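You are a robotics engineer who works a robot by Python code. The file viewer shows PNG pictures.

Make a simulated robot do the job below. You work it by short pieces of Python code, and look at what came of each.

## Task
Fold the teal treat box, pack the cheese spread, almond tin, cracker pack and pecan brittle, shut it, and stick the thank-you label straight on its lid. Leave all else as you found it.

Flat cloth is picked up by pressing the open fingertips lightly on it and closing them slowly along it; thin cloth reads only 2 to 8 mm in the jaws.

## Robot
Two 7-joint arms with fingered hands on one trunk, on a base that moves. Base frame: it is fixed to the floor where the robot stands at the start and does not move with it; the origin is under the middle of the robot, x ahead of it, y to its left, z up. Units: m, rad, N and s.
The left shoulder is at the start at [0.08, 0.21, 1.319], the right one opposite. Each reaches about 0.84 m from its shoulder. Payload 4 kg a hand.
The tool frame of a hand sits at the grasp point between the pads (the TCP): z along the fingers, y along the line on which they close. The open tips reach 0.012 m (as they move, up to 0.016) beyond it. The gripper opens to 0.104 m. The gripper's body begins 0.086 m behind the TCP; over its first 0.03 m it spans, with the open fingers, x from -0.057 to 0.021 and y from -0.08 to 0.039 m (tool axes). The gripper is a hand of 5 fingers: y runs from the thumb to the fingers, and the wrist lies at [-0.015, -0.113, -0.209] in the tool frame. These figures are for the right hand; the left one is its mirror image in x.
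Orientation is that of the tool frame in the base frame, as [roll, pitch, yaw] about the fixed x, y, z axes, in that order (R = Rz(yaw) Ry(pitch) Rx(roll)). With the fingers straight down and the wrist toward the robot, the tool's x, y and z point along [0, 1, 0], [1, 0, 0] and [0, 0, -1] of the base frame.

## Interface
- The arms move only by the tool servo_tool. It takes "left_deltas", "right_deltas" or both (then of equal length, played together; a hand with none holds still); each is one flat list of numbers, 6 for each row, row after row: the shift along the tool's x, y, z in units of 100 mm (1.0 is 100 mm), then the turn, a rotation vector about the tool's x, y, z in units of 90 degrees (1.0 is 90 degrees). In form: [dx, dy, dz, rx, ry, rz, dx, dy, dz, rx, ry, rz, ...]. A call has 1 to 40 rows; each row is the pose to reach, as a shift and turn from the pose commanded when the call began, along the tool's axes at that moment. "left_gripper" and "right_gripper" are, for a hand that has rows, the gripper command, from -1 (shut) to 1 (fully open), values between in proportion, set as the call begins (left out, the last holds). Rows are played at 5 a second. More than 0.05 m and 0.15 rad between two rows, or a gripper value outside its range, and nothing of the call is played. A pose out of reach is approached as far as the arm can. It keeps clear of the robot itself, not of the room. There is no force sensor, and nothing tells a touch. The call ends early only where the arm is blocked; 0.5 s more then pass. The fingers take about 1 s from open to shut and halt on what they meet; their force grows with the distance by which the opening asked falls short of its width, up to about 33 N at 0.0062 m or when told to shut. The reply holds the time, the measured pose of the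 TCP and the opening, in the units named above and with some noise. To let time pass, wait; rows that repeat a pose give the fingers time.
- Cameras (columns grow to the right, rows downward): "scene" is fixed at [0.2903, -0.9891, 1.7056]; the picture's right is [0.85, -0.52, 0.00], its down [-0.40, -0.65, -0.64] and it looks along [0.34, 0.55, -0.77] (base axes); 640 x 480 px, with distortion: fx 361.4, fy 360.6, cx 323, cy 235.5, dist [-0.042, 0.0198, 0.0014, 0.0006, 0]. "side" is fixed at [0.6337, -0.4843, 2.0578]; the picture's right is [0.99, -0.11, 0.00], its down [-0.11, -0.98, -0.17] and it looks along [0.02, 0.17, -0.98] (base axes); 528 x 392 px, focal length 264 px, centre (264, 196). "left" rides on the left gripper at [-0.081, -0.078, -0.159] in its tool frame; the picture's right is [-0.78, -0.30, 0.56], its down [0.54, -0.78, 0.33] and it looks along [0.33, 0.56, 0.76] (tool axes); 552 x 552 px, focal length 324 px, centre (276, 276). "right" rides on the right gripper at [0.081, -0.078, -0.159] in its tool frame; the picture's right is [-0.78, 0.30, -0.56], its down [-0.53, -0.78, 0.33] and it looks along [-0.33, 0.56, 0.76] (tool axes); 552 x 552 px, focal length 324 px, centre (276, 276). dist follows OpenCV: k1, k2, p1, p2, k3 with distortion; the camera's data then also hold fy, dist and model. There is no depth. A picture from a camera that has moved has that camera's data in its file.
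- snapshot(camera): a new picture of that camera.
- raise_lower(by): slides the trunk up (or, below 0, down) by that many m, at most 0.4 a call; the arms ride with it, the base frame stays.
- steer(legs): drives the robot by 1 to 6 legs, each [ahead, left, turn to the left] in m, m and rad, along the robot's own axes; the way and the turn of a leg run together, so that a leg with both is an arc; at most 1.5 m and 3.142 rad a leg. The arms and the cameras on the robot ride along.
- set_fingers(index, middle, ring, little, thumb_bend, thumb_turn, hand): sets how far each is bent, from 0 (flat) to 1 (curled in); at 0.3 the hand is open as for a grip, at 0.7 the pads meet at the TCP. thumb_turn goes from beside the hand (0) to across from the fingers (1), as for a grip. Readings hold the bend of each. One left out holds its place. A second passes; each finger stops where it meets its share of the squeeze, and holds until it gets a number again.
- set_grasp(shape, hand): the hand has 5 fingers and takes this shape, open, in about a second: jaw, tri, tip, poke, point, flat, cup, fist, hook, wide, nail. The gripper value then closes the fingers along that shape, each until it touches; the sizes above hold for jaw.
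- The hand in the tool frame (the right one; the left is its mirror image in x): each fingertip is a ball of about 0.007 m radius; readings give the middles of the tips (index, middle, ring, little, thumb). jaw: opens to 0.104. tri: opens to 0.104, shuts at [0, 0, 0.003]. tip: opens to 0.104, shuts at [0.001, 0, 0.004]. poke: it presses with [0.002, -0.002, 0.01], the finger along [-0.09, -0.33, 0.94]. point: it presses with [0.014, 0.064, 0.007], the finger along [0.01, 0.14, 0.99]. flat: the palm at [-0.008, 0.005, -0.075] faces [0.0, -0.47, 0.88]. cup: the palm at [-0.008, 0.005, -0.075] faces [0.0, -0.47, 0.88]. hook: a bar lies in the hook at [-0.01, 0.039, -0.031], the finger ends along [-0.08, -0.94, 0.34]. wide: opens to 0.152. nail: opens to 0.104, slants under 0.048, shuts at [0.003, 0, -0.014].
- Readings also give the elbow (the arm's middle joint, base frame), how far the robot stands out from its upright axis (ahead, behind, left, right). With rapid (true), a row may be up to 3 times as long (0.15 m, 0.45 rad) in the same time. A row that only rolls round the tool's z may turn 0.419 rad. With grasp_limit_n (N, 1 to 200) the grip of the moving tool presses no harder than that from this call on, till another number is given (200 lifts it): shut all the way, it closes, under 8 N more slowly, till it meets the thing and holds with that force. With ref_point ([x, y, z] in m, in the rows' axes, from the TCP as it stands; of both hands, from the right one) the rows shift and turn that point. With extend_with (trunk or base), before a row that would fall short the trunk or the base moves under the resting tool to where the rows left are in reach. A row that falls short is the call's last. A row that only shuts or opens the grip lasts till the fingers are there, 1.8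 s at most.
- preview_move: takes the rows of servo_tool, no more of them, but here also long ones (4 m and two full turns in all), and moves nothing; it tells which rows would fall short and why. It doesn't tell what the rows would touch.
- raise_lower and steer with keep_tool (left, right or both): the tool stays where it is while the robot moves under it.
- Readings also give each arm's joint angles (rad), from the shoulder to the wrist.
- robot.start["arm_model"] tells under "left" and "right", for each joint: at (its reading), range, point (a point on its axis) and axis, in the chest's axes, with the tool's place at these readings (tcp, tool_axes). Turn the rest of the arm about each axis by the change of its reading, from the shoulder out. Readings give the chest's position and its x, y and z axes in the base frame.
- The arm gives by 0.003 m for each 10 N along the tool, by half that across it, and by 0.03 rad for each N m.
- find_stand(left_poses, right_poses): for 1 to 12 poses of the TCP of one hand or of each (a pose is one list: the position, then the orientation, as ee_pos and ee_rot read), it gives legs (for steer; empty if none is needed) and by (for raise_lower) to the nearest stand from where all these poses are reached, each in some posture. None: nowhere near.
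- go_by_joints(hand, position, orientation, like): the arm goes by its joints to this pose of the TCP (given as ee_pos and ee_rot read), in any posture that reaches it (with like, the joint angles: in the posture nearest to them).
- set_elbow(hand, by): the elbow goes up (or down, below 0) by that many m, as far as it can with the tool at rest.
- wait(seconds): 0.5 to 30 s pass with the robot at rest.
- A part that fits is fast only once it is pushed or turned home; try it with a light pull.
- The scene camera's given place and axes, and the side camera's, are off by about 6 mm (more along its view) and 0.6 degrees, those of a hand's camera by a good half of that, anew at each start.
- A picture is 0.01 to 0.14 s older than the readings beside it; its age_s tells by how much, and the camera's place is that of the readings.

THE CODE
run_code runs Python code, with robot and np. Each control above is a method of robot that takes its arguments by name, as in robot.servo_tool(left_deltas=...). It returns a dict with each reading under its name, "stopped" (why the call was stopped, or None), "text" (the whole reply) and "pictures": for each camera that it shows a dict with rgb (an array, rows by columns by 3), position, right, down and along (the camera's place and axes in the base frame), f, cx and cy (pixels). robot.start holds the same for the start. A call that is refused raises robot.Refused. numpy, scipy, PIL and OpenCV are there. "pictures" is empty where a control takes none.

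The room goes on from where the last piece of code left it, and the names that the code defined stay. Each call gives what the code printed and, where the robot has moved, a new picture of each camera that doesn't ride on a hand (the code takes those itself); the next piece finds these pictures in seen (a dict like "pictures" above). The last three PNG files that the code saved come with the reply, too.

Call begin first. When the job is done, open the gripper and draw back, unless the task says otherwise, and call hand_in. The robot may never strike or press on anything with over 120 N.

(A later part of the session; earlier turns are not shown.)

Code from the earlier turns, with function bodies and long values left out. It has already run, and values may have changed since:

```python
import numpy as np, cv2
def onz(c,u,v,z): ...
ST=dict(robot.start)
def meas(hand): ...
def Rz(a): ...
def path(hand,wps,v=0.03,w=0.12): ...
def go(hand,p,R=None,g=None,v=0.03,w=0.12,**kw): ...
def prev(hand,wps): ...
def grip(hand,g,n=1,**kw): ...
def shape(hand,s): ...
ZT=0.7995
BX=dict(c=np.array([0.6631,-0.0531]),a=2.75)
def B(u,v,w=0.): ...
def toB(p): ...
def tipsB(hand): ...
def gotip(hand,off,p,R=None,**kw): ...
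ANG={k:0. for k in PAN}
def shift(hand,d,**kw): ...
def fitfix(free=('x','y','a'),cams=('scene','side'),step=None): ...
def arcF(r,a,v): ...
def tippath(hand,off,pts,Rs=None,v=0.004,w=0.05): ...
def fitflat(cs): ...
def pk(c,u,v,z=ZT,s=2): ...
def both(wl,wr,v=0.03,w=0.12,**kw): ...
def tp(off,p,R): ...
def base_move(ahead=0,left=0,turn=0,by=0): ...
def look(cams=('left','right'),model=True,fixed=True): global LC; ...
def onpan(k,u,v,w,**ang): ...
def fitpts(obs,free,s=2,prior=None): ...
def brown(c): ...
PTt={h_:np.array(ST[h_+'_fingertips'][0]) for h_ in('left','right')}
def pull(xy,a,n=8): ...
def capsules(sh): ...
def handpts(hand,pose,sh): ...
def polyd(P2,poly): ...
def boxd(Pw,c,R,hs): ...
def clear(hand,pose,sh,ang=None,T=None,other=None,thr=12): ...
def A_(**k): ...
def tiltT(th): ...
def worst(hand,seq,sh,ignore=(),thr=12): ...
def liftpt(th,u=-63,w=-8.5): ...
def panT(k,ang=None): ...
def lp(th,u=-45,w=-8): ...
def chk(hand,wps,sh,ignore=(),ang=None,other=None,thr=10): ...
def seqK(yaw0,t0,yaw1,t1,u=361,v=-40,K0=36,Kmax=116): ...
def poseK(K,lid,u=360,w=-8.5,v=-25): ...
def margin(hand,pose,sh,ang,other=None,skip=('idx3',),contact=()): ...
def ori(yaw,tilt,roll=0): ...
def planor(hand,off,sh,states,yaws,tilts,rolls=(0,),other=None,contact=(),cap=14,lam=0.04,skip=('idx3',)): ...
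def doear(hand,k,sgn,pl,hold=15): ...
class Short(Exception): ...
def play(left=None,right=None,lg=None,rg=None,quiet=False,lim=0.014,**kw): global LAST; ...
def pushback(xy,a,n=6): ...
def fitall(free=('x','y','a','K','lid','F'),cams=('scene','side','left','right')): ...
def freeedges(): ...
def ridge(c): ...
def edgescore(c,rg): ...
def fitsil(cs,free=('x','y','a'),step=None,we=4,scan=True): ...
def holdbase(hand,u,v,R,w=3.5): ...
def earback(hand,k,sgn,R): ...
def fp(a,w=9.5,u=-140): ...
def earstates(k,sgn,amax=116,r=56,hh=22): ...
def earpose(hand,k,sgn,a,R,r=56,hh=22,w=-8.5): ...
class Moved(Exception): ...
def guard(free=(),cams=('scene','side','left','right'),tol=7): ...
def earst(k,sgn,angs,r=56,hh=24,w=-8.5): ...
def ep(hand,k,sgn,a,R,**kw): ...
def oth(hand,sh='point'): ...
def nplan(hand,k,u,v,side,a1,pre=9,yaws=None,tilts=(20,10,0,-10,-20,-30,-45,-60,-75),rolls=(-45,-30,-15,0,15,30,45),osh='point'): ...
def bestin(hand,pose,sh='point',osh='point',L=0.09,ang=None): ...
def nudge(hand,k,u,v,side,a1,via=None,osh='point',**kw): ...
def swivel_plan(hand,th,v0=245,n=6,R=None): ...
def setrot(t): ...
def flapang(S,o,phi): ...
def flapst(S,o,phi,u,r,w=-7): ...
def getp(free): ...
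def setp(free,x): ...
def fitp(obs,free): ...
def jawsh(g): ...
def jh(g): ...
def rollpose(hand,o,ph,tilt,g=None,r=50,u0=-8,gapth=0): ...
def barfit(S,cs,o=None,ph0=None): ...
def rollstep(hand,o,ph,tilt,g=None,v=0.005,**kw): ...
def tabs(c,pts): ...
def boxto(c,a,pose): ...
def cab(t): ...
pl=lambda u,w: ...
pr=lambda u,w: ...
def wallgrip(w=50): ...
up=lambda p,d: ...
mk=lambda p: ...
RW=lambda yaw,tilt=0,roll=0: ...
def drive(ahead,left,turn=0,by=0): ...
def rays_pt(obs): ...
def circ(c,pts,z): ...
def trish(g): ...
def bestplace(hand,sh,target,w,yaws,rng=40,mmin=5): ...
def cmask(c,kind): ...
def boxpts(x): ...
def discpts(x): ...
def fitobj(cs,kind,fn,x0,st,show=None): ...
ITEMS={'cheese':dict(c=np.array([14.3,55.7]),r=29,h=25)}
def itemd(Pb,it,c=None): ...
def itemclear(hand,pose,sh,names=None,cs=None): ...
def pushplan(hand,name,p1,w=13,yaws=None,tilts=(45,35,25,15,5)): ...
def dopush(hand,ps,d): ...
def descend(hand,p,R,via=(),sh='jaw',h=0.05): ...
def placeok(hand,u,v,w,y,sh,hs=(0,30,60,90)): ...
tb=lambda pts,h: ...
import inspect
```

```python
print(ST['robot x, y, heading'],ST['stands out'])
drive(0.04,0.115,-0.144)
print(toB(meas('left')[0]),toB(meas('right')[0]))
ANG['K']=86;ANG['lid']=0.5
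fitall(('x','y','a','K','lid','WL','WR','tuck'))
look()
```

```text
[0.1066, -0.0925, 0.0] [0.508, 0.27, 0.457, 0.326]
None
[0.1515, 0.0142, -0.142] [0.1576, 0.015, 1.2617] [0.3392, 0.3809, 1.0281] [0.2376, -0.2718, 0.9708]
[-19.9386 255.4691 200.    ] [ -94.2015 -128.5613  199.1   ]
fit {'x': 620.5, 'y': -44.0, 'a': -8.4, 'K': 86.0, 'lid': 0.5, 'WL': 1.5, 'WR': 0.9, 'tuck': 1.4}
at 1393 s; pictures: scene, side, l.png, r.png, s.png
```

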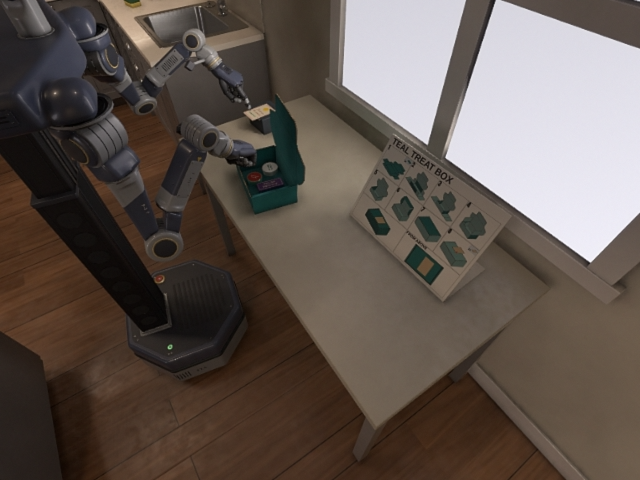

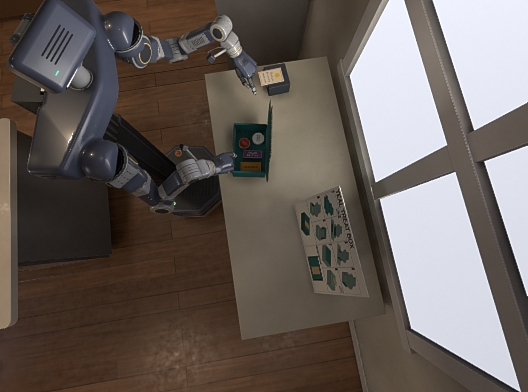

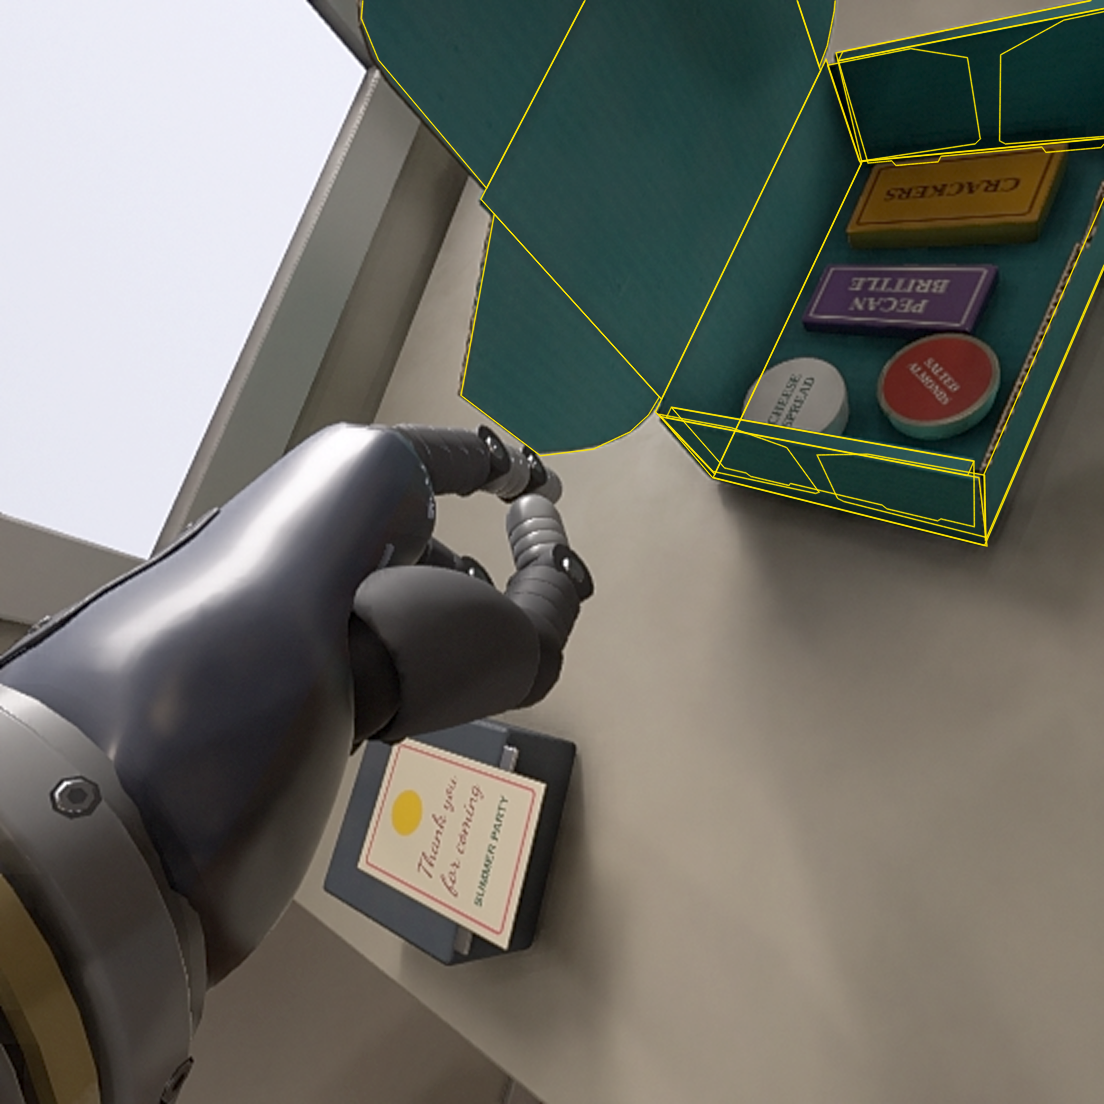

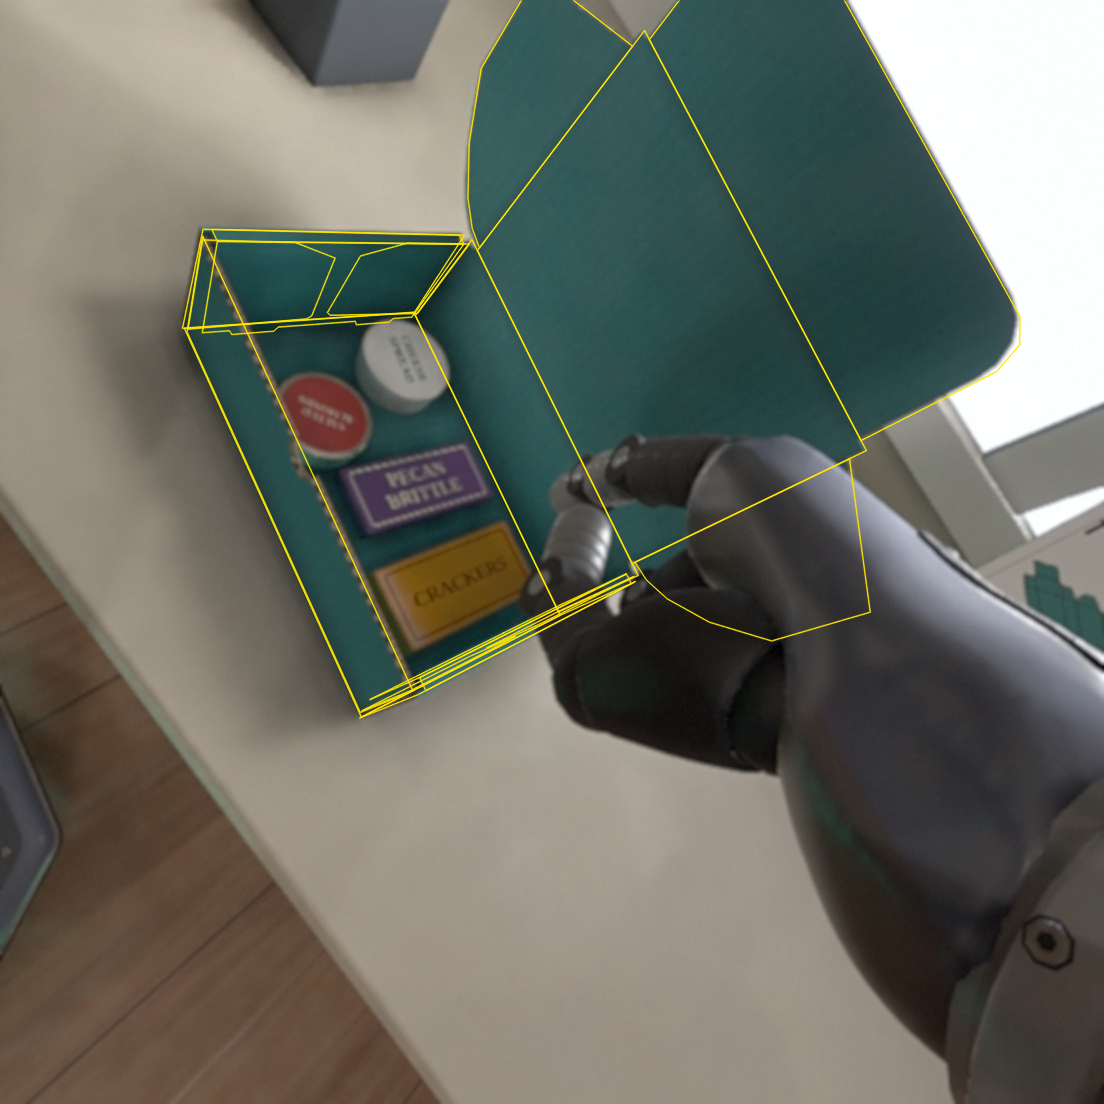

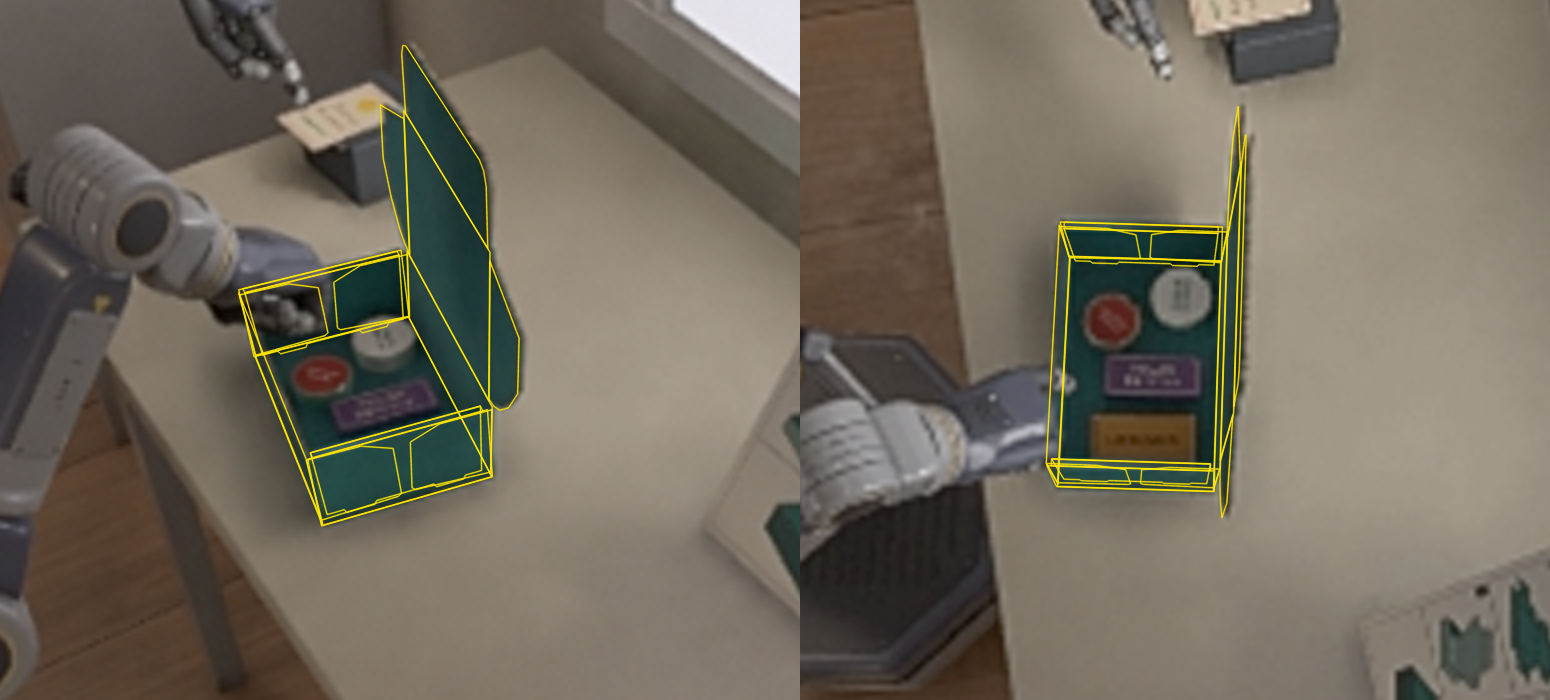

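```python
c=LC['right']
for nm,pts,h in (('brittle',[(340,468),(468,443),(492,494),(364,532)],15),('crackers',[(373,570),(505,522),(412,650)],19)):
    print(nm,[np.round(toB(onz(c,p[0]/2,p[1]/2,ZT+h/1000))[:2]).tolist() for p in pts])
def holdsearch(hand,spots,yaws,tilts,rolls=(0,),ang=None,top=8):
    out=[]
    for (u,v) in spots:
        for y in yaws:
            for t in tilts:
                for r in rolls:
                    pose=tp(PTt[hand],B(u,v,10),ori(y,t,r))
                    m=margin(hand,pose,'point',ang or ANG,None,('idx3',),('base',))
                    if m<3: continue
                    ic=min(x[0] for x in itemclear(hand,pose,'point').values())
                    out.append((round(min(m,ic+4),1),round(m,1),ic,u,v,y,t,r))
    out.sort(reverse=True);return out[:top]
import time;t0=time.time()
for sp in [(-50,-30),(-48,-5),(-35,92),(35,25),(10,-38)]:
    print(sp,holdsearch('right',[sp],range(0,121,15),(-15,-5,5,15,25),top=3))
print(time.time()-t0)
```

```text
brittle [[-33.0, 14.0], [59.0, 11.0], [59.0, -27.0], [-36.0, -26.0]]
crackers [[-43.0, -49.0], [55.0, -49.0], [-42.0, -99.0]]
(-50, -30) [(np.float64(12.4), np.float64(12.4), 10.1, -50, -30, 120, 25, 0), (np.float64(12.4), np.float64(12.4), 9.8, -50, -30, 105, 25, 0), (np.float64(9.7), np.float64(9.7), 10.2, -50, -30, 120, 15, 0)]
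(-48, -5) [(12.1, np.float64(12.4), 8.1, -48, -5, 120, 25, 0), (11.8, np.float64(15.6), 7.8, -48, -5, 105, 5, 0), (11.8, np.float64(14.2), 7.8, -48, -5, 105, 15, 0)]
(-35, 92) [(np.float64(9.3), np.float64(9.3), 9.1, -35, 92, 90, 5, 0), (np.float64(8.3), np.float64(8.3), 9.1, -35, 92, 105, 5, 0), (np.float64(4.5), np.float64(4.5), 14.2, -35, 92, 90, 15, 0)]
(35, 25) [(9.8, np.float64(16.5), 5.8, 35, 25, 30, -5, 0), (9.4, np.float64(15.6), 5.4, 35, 25, 30, 5, 0), (9.3, np.float64(15.6), 5.3, 35, 25, 15, 5, 0)]
(10, -38) [(5.5, np.float64(7.4), 1.5, 10, -38, 0, 15, 0), (5.0, np.float64(7.4), 1.0, 10, -38, 0, 25, 0)]
1.4316990375518799
at 1393 s; pictures: none, as the robot has not moved
```

```python
for y in (60,75,90,100,110,120):
    for t in (-5,5,15):
        for r in (0,):
            pose=tp(PTt['right'],B(35,26,10),ori(y,t,r))
            print(y,t,r,clear('right',pose,'point',A_(WL=110),thr=16),itemclear('right',pose,'point',['brittle','cheese','tin']))
```

```text
{'brittle': (5.9, 'th2'), 'cheese': (2.0, 'idx2'), 'tin': (33.4, 'idx3')}
75 5 0 {'palm/lid': -14, 'lit1/K': -11, 'lit1/lid': -11, 'lit2/K': -9, 'idx3/base': -1, 'palm/K': -1, 'lit3/K': 0, 'lit3/lid': 2, 'idx3/table': 2, 'ring1/K': 3, 'ring1/lid': 3, 'ring2/K': 5, 'lit2/lid': 7, 'idx2/base': 13, 'ring3/K': 14, 'idx2/table': 16} {'brittle': (8.0, 'idx3'), 'cheese': (-0.4, 'idx2'), 'tin': (33.4, 'idx3')}
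75 15 0 {'palm/lid': -14, 'lit1/K': -10, 'lit2/K': -9, 'lit1/lid': -9, 'lit3/K': -2, 'lit2/lid': -2, 'idx3/base': -1, 'palm/K': -1, 'lit3/lid': -1, 'ring1/lid': 0, 'ring1/K': 1, 'idx3/table': 2, 'ring2/K': 4, 'wrist/tuck': 10, 'idx2/base': 11, 'ring3/K': 12, 'collar/lid': 13, 'ring3/lid': 13, 'idx2/table': 14, 'mid1/K': 15, 'wrist/lid': 15, 'mid1/lid': 15} {'brittle': (7.9, 'idx3'), 'cheese': (-2.5, 'idx2'), 'tin': (33.4, 'idx3')}
90 -5 0 {'wrist/WR': -25, 'fore/WR': -17, 'palm/lid': -14, 'collar/lid': -12, 'collar/WR': -12, 'palm/K': -8, 'ring1/K': -7, 'ring2/K': -6, 'ring3/K': -5, 'ring1/lid': -5, 'idx3/base': -1, 'lit1/K': 0, 'lit3/K': 0, 'lit1/lid': 0, 'lit2/K': 1, 'idx3/table': 2, 'lit3/lid': 4, 'palm/WR': 4, 'mid1/K': 9, 'mid2/K': 10, 'mid3/K': 11, 'mid1/lid': 12, 'idx2/base': 14, 'wrist/lid': 14, 'ring3/lid': 14} {'brittle': (6.0, 'th2'), 'cheese': (1.3, 'idx2'), 'tin': (32.6, 'idx2')}
90 5 0 {'wrist/WR': -17, 'wrist/lid': -15, 'palm/lid': -14, 'wrist/tuck': -12, 'collar/lid': -11, 'collar/WR': -9, 'fore/WR': -9, 'ring1/K': -7, 'fore/lid': -7, 'palm/K': -6, 'ring2/K': -6, 'ring1/lid': -5, 'ring3/K': -4, 'fore/tuck': -4, 'idx3/base': -1, 'lit1/K': -1, 'lit3/K': -1, 'lit1/lid': -1, 'lit3/lid': -1, 'lit2/K': 0, 'idx3/table': 2, 'ring3/lid': 3, 'collar/tuck': 4, 'lit2/lid': 7, 'mid1/K': 10, 'mid2/K': 11, 'mid3/K': 12, 'mid1/lid': 12, 'idx2/base': 13, 'idx2/table': 16} {'brittle': (8.4, 'idx3'), 'cheese': (-1.3, 'idx2'), 'tin': (32.0, 'idx2')}
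90 15 0 {'wrist/tuck': -21, 'palm/lid': -14, 'fore/tuck': -13, 'collar/lid': -10, 'wrist/lid': -10, 'ring1/K': -6, 'collar/tuck': -6, 'ring2/K': -5, 'ring1/lid': -5, 'palm/K': -3, 'ring3/K': -3, 'lit3/lid': -2, 'fore/lid': -2, 'ring3/lid': -2, 'idx3/base': -1, 'lit1/K': -1, 'lit2/K': -1, 'lit1/lid': -1, 'lit3/K': 0, 'lit2/lid': 0, 'wrist/WR': 0, 'idx3/table': 2, 'collar/WR': 7, 'ring2/lid': 8, 'fore/WR': 8, 'mid1/K': 10, 'idx2/base': 11, 'mid2/K': 11, 'mid3/K': 12, 'mid1/lid': 12, 'mid3/lid': 14, 'idx2/table': 14} {'brittle': (8.2, 'idx3'), 'cheese': (-3.6, 'idx2'), 'tin': (31.6, 'idx2')}
100 -5 0 {'wrist/WR': -41, 'fore/WR': -33, 'collar/lid': -31, 'collar/WR': -31, 'palm/lid': -14, 'palm/K': -13, 'ring1/K': -11, 'ring1/lid': -11, 'ring2/K': -7, 'mid2/K': -2, 'ring3/K': -2, 'idx3/base': -1, 'mid3/K': -1, 'wrist/lid': 1, 'cambar/WR': 1, 'mid1/K': 2, 'idx3/table': 2, 'lit1/lid': 6, 'th1/lid': 6, 'lit1/K': 7, 'mid1/lid': 7, 'th1/K': 9, 'lit2/K': 9, 'fore/lid': 9, 'palm/WR': 10, 'wrist/tuck': 11, 'lit3/K': 13, 'idx2/base': 14, 'lit3/lid': 14, 'ring3/lid': 14, 'cambar/lid': 15} {'brittle': (6.0, 'th2'), 'cheese': (0.9, 'idx2'), 'tin': (31.8, 'idx2')}
100 5 0 {'wrist/lid': -35, 'wrist/WR': -33, 'collar/lid': -32, 'wrist/tuck': -31, 'collar/WR': -31, 'fore/lid': -27, 'fore/WR': -25, 'fore/tuck': -23, 'palm/lid': -14, 'ring1/K': -11, 'ring1/lid': -9, 'collar/tuck': -9, 'ring2/K': -8, 'palm/K': -7, 'ring3/K': -4, 'idx3/base': -1, 'mid2/K': 0, 'mid3/K': 1, 'ring3/lid': 2, 'idx3/table': 2, 'lit1/lid': 3, 'mid1/K': 4, 'lit1/K': 5, 'lit2/K': 7, 'mid1/lid': 8, 'cambar/lid': 8, 'lit3/K': 10, 'lit3/lid': 10, 'th1/lid': 10, 'mid3/lid': 10, 'cambar/WR': 10, 'idx2/base': 13, 'lit2/lid': 13, 'idx2/table': 16} {'brittle': (8.5, 'idx3'), 'cheese': (-1.6, 'idx2'), 'tin': (30.8, 'idx2')}
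100 15 0 {'wrist/tuck': -41, 'fore/tuck': -33, 'collar/lid': -25, 'collar/tuck': -24, 'wrist/lid': -20, 'fore/lid': -12, 'ring1/K': -11, 'ring2/K': -10, 'palm/lid': -10, 'ring3/K': -7, 'ring1/lid': -7, 'ring3/lid': -7, 'palm/K': -4, 'wrist/WR': -4, 'idx3/base': -1, 'lit1/lid': 1, 'mid2/K': 2, 'idx3/table': 2, 'lit1/K': 3, 'mid3/K': 3, 'fore/WR': 4, 'mid1/K': 5, 'lit2/K': 5, 'mid3/lid': 5, 'collar/WR': 5, 'ring2/lid': 7, 'lit3/lid': 7, 'lit2/lid': 7, 'lit3/K': 8, 'mid1/lid': 10, 'idx2/base': 11, 'th1/lid': 14, 'idx2/table': 14, 'mid2/lid': 15, 'cambar/lid': 15} {'brittle': (8.4, 'idx3'), 'cheese': (-3.9, 'idx2'), 'tin': (30.0, 'idx2')}
110 -5 0 {'fore/WR': -35, 'palm/lid': -14, 'palm/K': -10, 'mid2/K': -10, 'collar/lid': -10, 'wrist/WR': -10, 'th1/lid': -9, 'ring1/K': -7, 'mid3/K': -7, 'ring1/lid': -7, 'cambar/WR': -7, 'collar/WR': -6, 'th1/K': -5, 'mid1/K': -4, 'idx3/base': -1, 'ring2/K': -1, 'fore/lid': 2, 'mid1/lid': 2, 'idx3/table': 2, 'wrist/lid': 3, 'cambar/lid': 8, 'ring3/K': 9, 'fore/tuck': 10, 'lit1/K': 11, 'th2/K': 11, 'lit1/lid': 11, 'wrist/tuck': 12, 'idx2/base': 14, 'lit2/K': 14, 'palm/WR': 16} {'brittle': (5.9, 'th2'), 'cheese': (0.8, 'idx2'), 'tin': (31.0, 'idx2')}
110 5 0 {'fore/lid': -31, 'fore/tuck': -28, 'fore/WR': -25, 'wrist/lid': -24, 'wrist/tuck': -24, 'wrist/WR': -21, 'collar/lid': -19, 'palm/lid': -14, 'ring1/lid': -11, 'ring1/K': -10, 'mid2/K': -9, 'collar/WR': -9, 'palm/K': -8, 'mid3/K': -8, 'cambar/lid': -8, 'ring2/K': -4, 'collar/tuck': -3, 'th1/lid': -2, 'idx3/base': -1, 'mid1/K': -1, 'idx3/table': 2, 'cambar/WR': 4, 'th1/K': 5, 'ring3/K': 5, 'mid3/lid': 5, 'lit1/lid': 6, 'mid1/lid': 6, 'ring3/lid': 7, 'lit1/K': 8, 'lit2/K': 11, 'idx2/base': 13, 'th2/K': 15, 'idx2/table': 16} {'brittle': (8.7, 'idx3'), 'cheese': (-1.6, 'idx2'), 'tin': (29.6,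 'idx2')}
110 15 0 {'wrist/tuck': -40, 'fore/tuck': -32, 'collar/lid': -29, 'collar/tuck': -26, 'wrist/lid': -19, 'palm/lid': -14, 'fore/lid': -12, 'ring1/K': -10, 'ring1/lid': -8, 'ring2/K': -7, 'mid2/K': -6, 'mid3/K': -5, 'palm/K': -4, 'mid3/lid': -2, 'idx3/base': -1, 'cambar/lid': -1, 'ring3/K': 0, 'ring3/lid': 0, 'lit1/lid': 1, 'mid1/K': 2, 'idx3/table': 2, 'wrist/WR': 3, 'lit1/K': 4, 'th1/lid': 5, 'fore/WR': 6, 'lit2/K': 7, 'ring2/lid': 9, 'mid1/lid': 9, 'lit2/lid': 10, 'idx2/base': 11, 'mid2/lid': 12, 'th1/K': 13, 'lit3/lid': 13, 'collar/WR': 14, 'idx2/table': 14, 'lit3/K': 15, 'cambar/tuck': 15} {'brittle': (8.5, 'idx3'), 'cheese': (-3.8, 'idx2'), 'tin': (28.4, 'idx2')}
120 -5 0 {'fore/WR': -22, 'th1/K': -17, 'th1/lid': -17, 'fore/lid': -14, 'palm/lid': -14, 'mid2/K': -10, 'fore/tuck': -9, 'palm/K': -8, 'mid1/K': -8, 'cambar/WR': -7, 'ring1/K': -4, 'ring1/lid': -4, 'th2/K': -2, 'idx3/base': -1, 'mid1/lid': -1, 'REACH': np.float64(0.61), 'mid3/K': 2, 'idx3/table': 2, 'ring2/K': 3, 'collar/lid': 9, 'cam/WR': 11, 'cambar/lid': 12, 'idx2/base': 14, 'lit1/K': 14, 'th3/K': 14, 'idx1/K': 14, 'lit1/lid': 14, 'idx1/lid': 14, 'th2/lid': 16} {'brittle': (5.9, 'th2'), 'cheese': (0.7, 'idx2'), 'tin': (30.2, 'idx2')}
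120 5 0 {'fore/tuck': -35, 'fore/lid': -27, 'fore/WR': -19, 'palm/lid': -14, 'th1/lid': -14, 'ring1/lid': -11, 'ring1/K': -9, 'mid2/K': -9, 'palm/K': -8, 'cambar/lid': -8, 'th1/K': -6, 'mid1/K': -5, 'collar/lid': -4, 'mid3/K': -2, 'wrist/lid': -2, 'wrist/tuck': -2, 'idx3/base': -1, 'ring2/K': -1, 'REACH': np.float64(0.587), 'cambar/WR': 1, 'wrist/WR': 2, 'idx3/table': 2, 'th2/K': 3, 'mid1/lid': 4, 'lit1/lid': 6, 'mid3/lid': 6, 'lit1/K': 8, 'th2/lid': 8, 'ring3/K': 12, 'idx2/base': 13, 'lit2/K': 13, 'collar/tuck': 13, 'ring3/lid': 14, 'collar/WR': 16, 'idx2/table': 16} {'brittle': (8.7, 'idx3'), 'cheese': (-1.4, 'idx2'), 'tin': (28.4, 'idx2')}
120 15 0 {'fore/tuck': -36, 'wrist/tuck': -24, 'collar/lid': -18, 'palm/lid': -14, 'collar/tuck': -12, 'ring1/K': -11, 'wrist/lid': -11, 'fore/lid': -11, 'mid2/K': -10, 'mid3/K': -8, 'ring1/lid': -7, 'cambar/lid': -7, 'ring2/K': -5, 'mid3/lid': -5, 'th1/lid': -4, 'palm/K': -3, 'idx3/base': -1, 'mid1/K': -1, 'lit1/lid': -1, 'idx3/table': 2, 'lit1/K': 3, 'th1/K': 3, 'ring3/K': 6, 'ring3/lid': 6, 'lit2/K': 8, 'mid1/lid': 9, 'th2/K': 10, 'th2/lid': 10, 'lit2/lid': 10, 'idx2/base': 11, 'mid2/lid': 11, 'ring2/lid': 12, 'cambar/tuck': 12, 'fore/WR': 12, 'idx2/table': 14} {'brittle': (8.6, 'idx3'), 'cheese': (-3.4, 'idx2'), 'tin': (26.9, 'idx2')}
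at 1393 s; pictures: none, as the robot has not moved
```

```python
for y in (100,110,120):
    for t in (5,10,15,20):
        pose=tp(PTt['right'],B(-49,-8,10),ori(y,t,0))
        cl={k:v for k,v in clear('right',pose,'point',A_(WL=110),thr=22).items() if not k.endswith(('base','table'))}
        print(y,t,dict(list(cl.items())[:6]),min(x[0] for x in itemclear('right',pose,'point').values()))
```

```text
100 5 {'th1/SR': 15, 'th1/IR': 16, 'th2/F': 17, 'th1/F': 18, 'idx2/F': 18, 'th1/FR': 18} 8.6
100 10 {'th1/F': 17, 'th2/F': 17, 'idx2/F': 18, 'idx3/F': 19, 'th3/F': 19, 'idx1/F': 20} 8.6
100 15 {'th1/F': 16, 'th2/F': 16, 'th3/F': 18, 'idx2/F': 18, 'idx3/F': 19, 'idx1/F': 19} 8.6
100 20 {'th1/F': 16, 'th2/F': 16, 'idx2/F': 17, 'idx3/F': 18, 'th3/F': 18, 'idx1/F': 19} 8.6
110 5 {'wrist/WR': 13, 'idx2/F': 17, 'idx3/F': 18, 'th1/SR': 18, 'th1/IR': 18, 'idx1/F': 20} 8.9
110 10 {'idx2/F': 16, 'idx3/F': 17, 'idx1/F': 19, 'wrist/lid': 21, 'wrist/tuck': 21} 8.9
110 15 {'idx2/F': 16, 'idx3/F': 17, 'idx1/F': 18} 8.9
110 20 {'idx2/F': 16, 'idx3/F': 17, 'idx1/F': 17, 'th3/F': 21, 'palm/F': 21} 8.9
120 5 {'wrist/WR': -9, 'wrist/lid': -8, 'wrist/tuck': -5, 'fore/WR': -1, 'fore/lid': 0, 'fore/tuck': 3} 9.2
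120 10 {'wrist/tuck': -2, 'wrist/lid': 0, 'wrist/WR': 3, 'fore/tuck': 6, 'fore/lid': 8, 'fore/WR': 11} 9.2
120 15 {'wrist/tuck': 9, 'idx2/F': 14, 'wrist/lid': 14, 'idx3/F': 15, 'idx1/F': 17, 'fore/tuck': 17} 9.2
120 20 {'idx2/F': 14, 'idx3/F': 15, 'idx1/F': 15, 'wrist/tuck': 20, 'palm/F': 21} 9.1
at 1393 s; pictures: none, as the robot has not moved
```

```python
Rh=ori(113,8)
hp=tp(PTt['right'],B(-49,-8,3.5),Rh)
print(clear('right',tp(PTt['right'],B(-49,-8,10),Rh),'point',thr=16))
prev('right',[tp(PTt['right'],B(-70,-30,140),ori(90,8)),tp(PTt['right'],B(-49,-8,20),ori(95,8)),hp])
def wingpt(S,a,h=62,r=55,w=-7,**k):
    sg=1 if S=='L' else -1
    return onpan('W'+S,155.5+h,sg*(109.5+r),w,**{'W'+S:a},**k)
angs=[-10,0,20,40,60,80,100,120]
sts=[(wingpt('L',a),A_(WL=max(a,0))) for a in angs]
print([np.round(toB(s[0])).tolist() for s in sts])
PLW=planor('left',PTt['left'],'point',sts,range(-110,-19,10),(10,0,-10,-20,-30,-45,-60),(-30,-15,0,15,30),other=('right',hp,'point'),contact=('WL',))
prev('left',PLW)
```

```text
{'idx3/base': -1, 'idx3/table': 2, 'idx2/base': 12, 'wrist/lid': 12, 'wrist/WR': 12, 'wrist/tuck': 13, 'idx2/table': 15}
every row is in reach
right fingertips at the last pose, as now bent (base frame): [[0.573, -0.044, 0.803], [0.611, -0.097, 0.87], [0.626, -0.095, 0.875], [0.637, -0.091, 0.879], [0.576, -0.073, 0.834]]
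[[104.0, 162.0, 140.0], [94.0, 164.0, 141.0], [75.0, 164.0, 142.0], [57.0, 157.0, 143.0], [43.0, 144.0, 144.0], [34.0, 127.0, 144.0], [31.0, 108.0, 145.0], [35.0, 89.0, 144.0]]
[((-60, -30, -30), 9), ((-60, -30, -30), 8), ((-60, -30, -30), 14), ((-60, -45, -15), 12), ((-60, -45, -15), 14), ((-60, -45, -15), 15), ((-60, -45, -15), 15), ((-60, -45, -15), 14)]
every row is in reach
left fingertips at the last pose, as now bent (base frame): [[0.668, 0.04, 0.945], [0.654, 0.131, 0.93], [0.666, 0.142, 0.929], [0.676, 0.15, 0.928], [0.648, 0.077, 0.943]]
at 1393 s; pictures: scene, side
```

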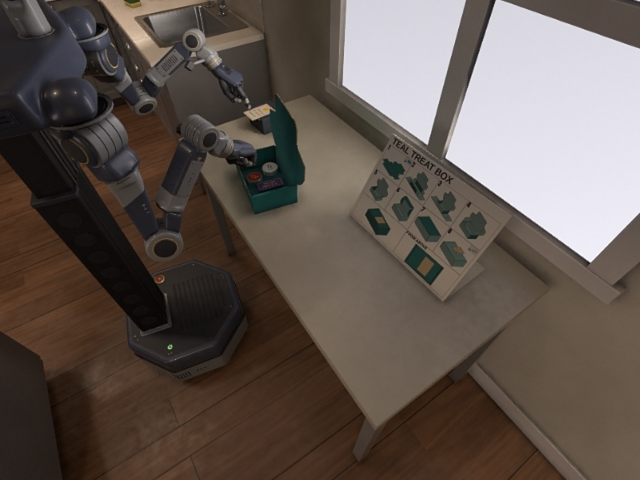

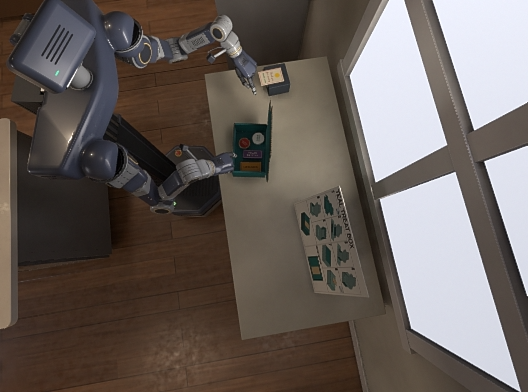

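```python
for p,(q,a) in zip(PLW,sts):
    print(np.round(Rz(BX['a']).T@p[1][:,2],2),clear('left',p,'point',a,other=('right',hp,'point'),thr=25))
Rh=ori(115,8)
wl=[tp(PTt['right'],B(-55,-20,140),ori(95,8)),tp(PTt['right'],B(-49,-8,100),ori(100,8)),tp(PTt['right'],B(-49,-8,22),ori(108,8)),tp(PTt['right'],B(-49,-8,18),Rh)]
chk('right',wl,'point',('idx3/base','idx3/table'))
print([itemclear('right',p,'point') for p in wl[2:]])
play(right=path('right',wl[:2],0.02,0.1));play(right=path('right',wl[2:],0.01,0.05))
print(tipsB('right')[0])
gotip('right',PTt['right'],B(-49,-8,3.5),v=0.004)
print(tipsB('right')[0],ST['right_joint angles'],toB(ST['right_elbow']))
robot.wait(seconds=0.5)
guard(('lid',))
look()
```

```text
[-0.12 -0.65 -0.75] {'th3/WL': 9, 'idx3/WL': 10, 'idx2/WL': 13, 'idx1/WL': 14}
[-0.12 -0.65 -0.75] {'idx3/WL': 1, 'idx2/WL': 3, 'idx1/WL': 9, 'th3/WL': 14}
[-0.12 -0.65 -0.75] {'idx3/WL': 1, 'idx2/WL': 6, 'idx1/WL': 14, 'th3/WL': 16}
[ 0.2  -0.7  -0.68] {'idx3/WL': 0, 'idx2/WL': 4, 'idx1/WL': 16, 'th3/WL': 20}
[ 0.2  -0.7  -0.68] {'idx3/WL': 0, 'idx2/WL': 6, 'idx1/WL': 22}
[ 0.2  -0.7  -0.68] {'idx3/WL': 0, 'idx2/WL': 7}
[ 0.2  -0.7  -0.68] {'idx3/WL': -1, 'idx2/WL': 7}
[ 0.2  -0.7  -0.68] {'idx3/WL': -1, 'idx2/WL': 6}
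chk right {'wrist/tuck': 9, 'wrist/lid': 10}
[{'cheese': (71.9, 'idx2'), 'tin': (17.2, 'idx2'), 'crackers': (25.7, 'th2'), 'brittle': (10.1, 'idx3')}, {'cheese': (63.9, 'lit1'), 'tin': (15.6, 'idx2'), 'crackers': (21.7, 'th2'), 'brittle': (9.2, 'idx3')}]
right [ 0.5884 -0.106   0.909 ] err mm [1.7 0.4 1.2] deg [-0.2  0.1  0.1] gap 0.0003
right [ 0.6038 -0.0985  0.8254] err mm [ 1.7  1.7 -0.4] deg [0.1 0.1 0.2] gap 0.0003
[-47.2  -5.9  16.9]
right [ 0.6037 -0.0989  0.8149] err mm [1.6 1.3 3.6] deg [ 1.2  0.4 -0.1] gap 0.0963
[-47.4  -6.5   8.5] [0.311, 0.712, -0.977, 1.093, 1.1, -1.504, -1.508] [-213.0764 -289.6067  227.3   ]
fit {'x': 622.9, 'y': -45.9, 'a': -8.2, 'lid': 0.2}
at 1401 s; pictures: scene, side, l.png, r.png, s.png
```

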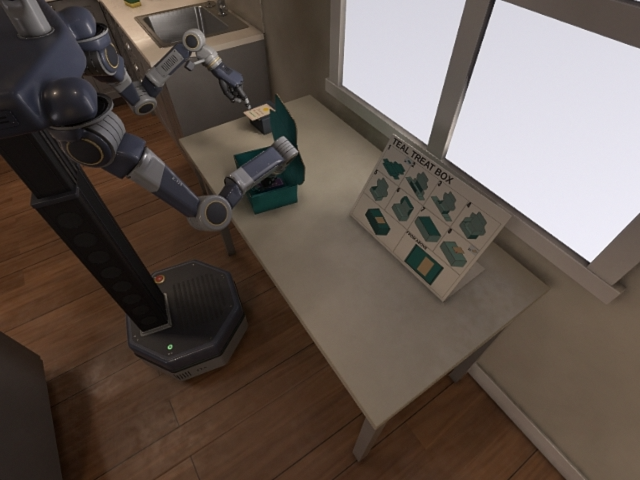

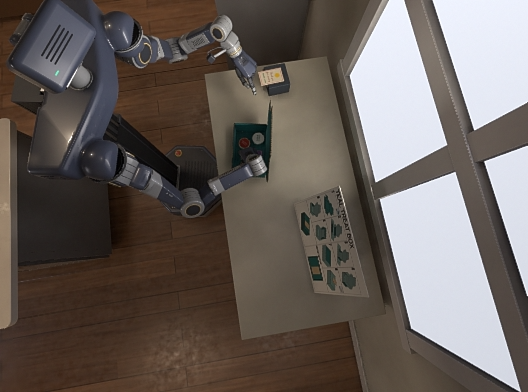

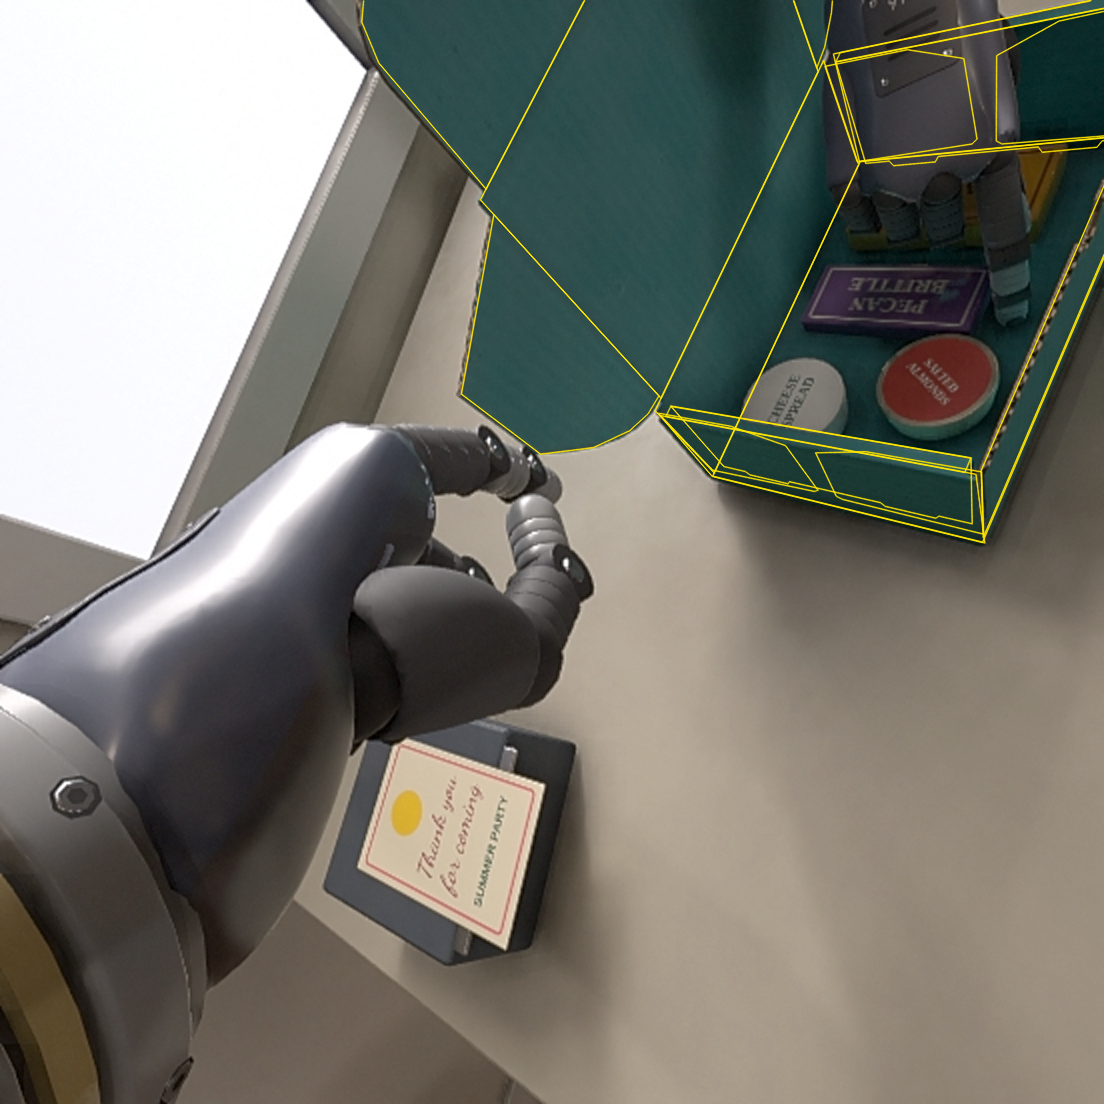

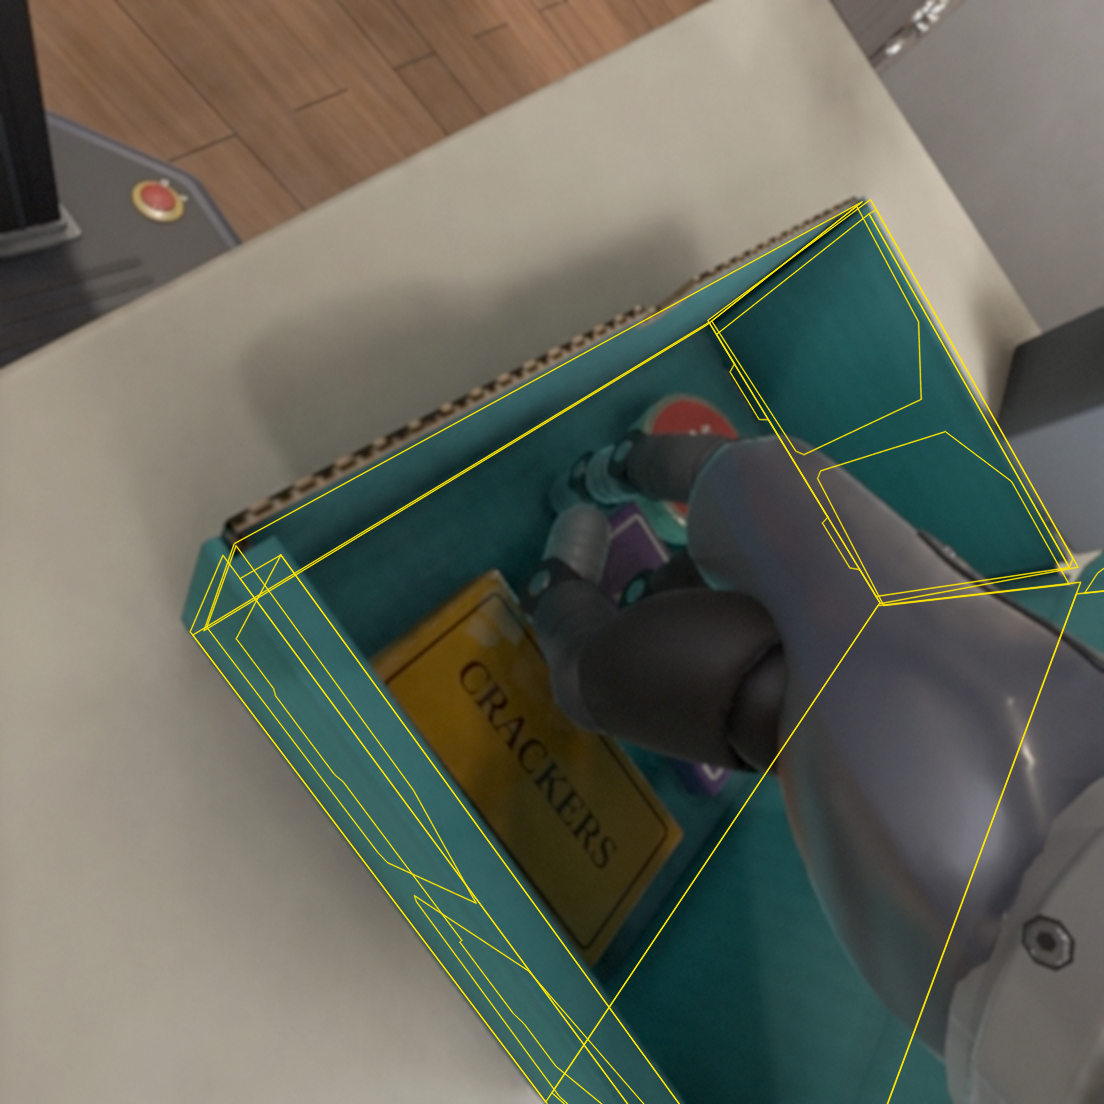

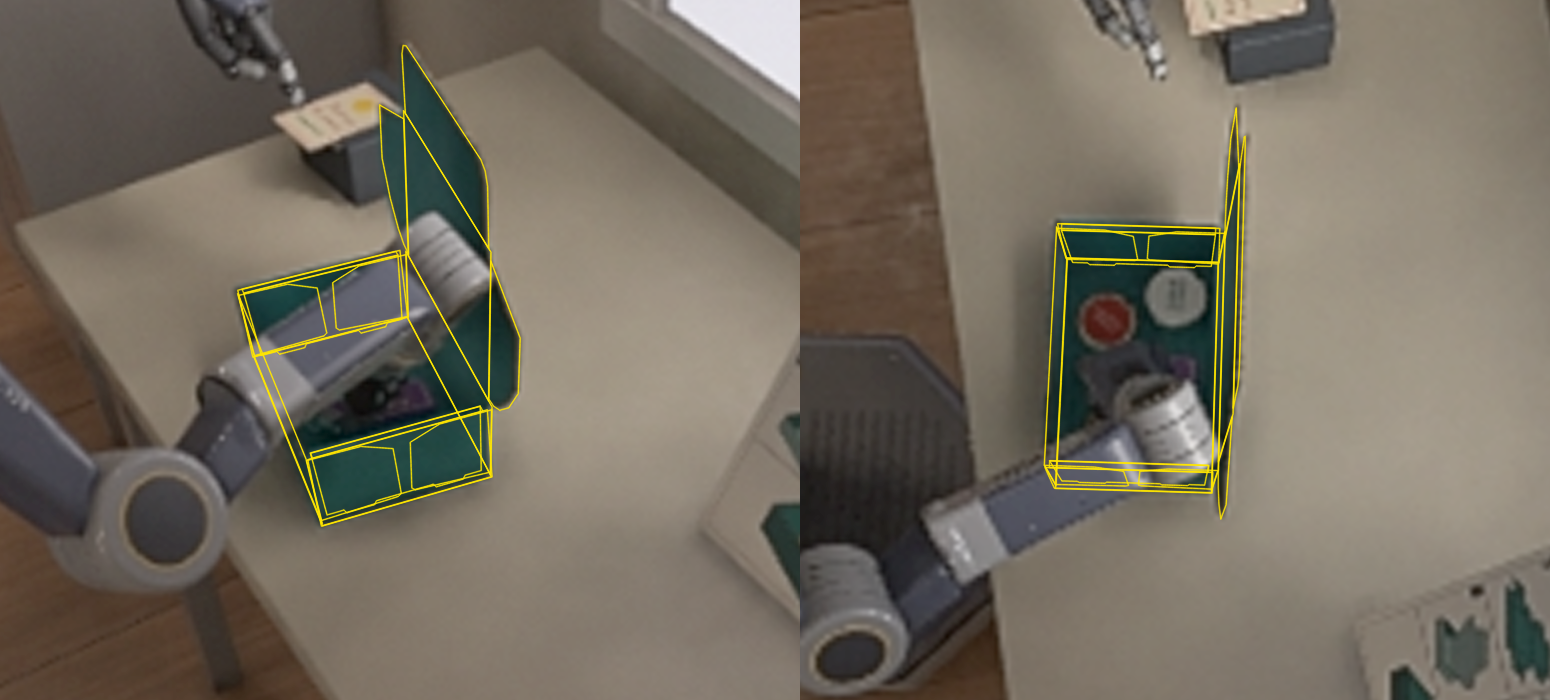

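```python
setp(('x','y','a'),[621.3,-44.6,-8.3]);ANG['WL']=0;ANG['WR']=0;ANG['tuck']=0.5;ANG['lid']=0.5
R0=ori(-60,-30,-30);R1=ori(-60,-45,-15)
ptL=PTt['left']
wl=[tp(ptL,B(70,235,180),R0),tp(ptL,B(104,215,150),R0),tp(ptL,wingpt('L',-10),R0)]
chk('left',wl,'point',(),other=oth('left'),thr=14)
play(left=path('left',wl,0.02,0.1))
wl=[tp(ptL,wingpt('L',a),R0) for a in (0,10,20)]+[tp(ptL,wingpt('L',30),ori(-60,-37,-22)),tp(ptL,wingpt('L',40),R1)]
play(left=path('left',wl,0.004,0.04))
robot.wait(seconds=0.5)
ANG['WL']=30;ANG['lid']=5
fitall(('x','y','a','K','lid','WL'),('scene','side','left'))
look(('left',))
```

```text
chk left {'th3/WL': 9, 'idx3/WL': 10, 'idx2/WL': 13}
left [0.7239 0.1531 0.9054] err mm [ 0.2  2.7 -0.4] deg [ 0.2 -0.   0. ] gap 0.0
left [0.6877 0.1462 0.8989] err mm [2.1 1.7 2.6] deg [-0.3  0.2  0.1] gap 0.0
fit {'x': 621.4, 'y': -44.4, 'a': -7.7, 'K': 89.1, 'lid': 3.6, 'WL': 27.2}
at 1409 s; pictures: scene, side, l.png, s.png
```

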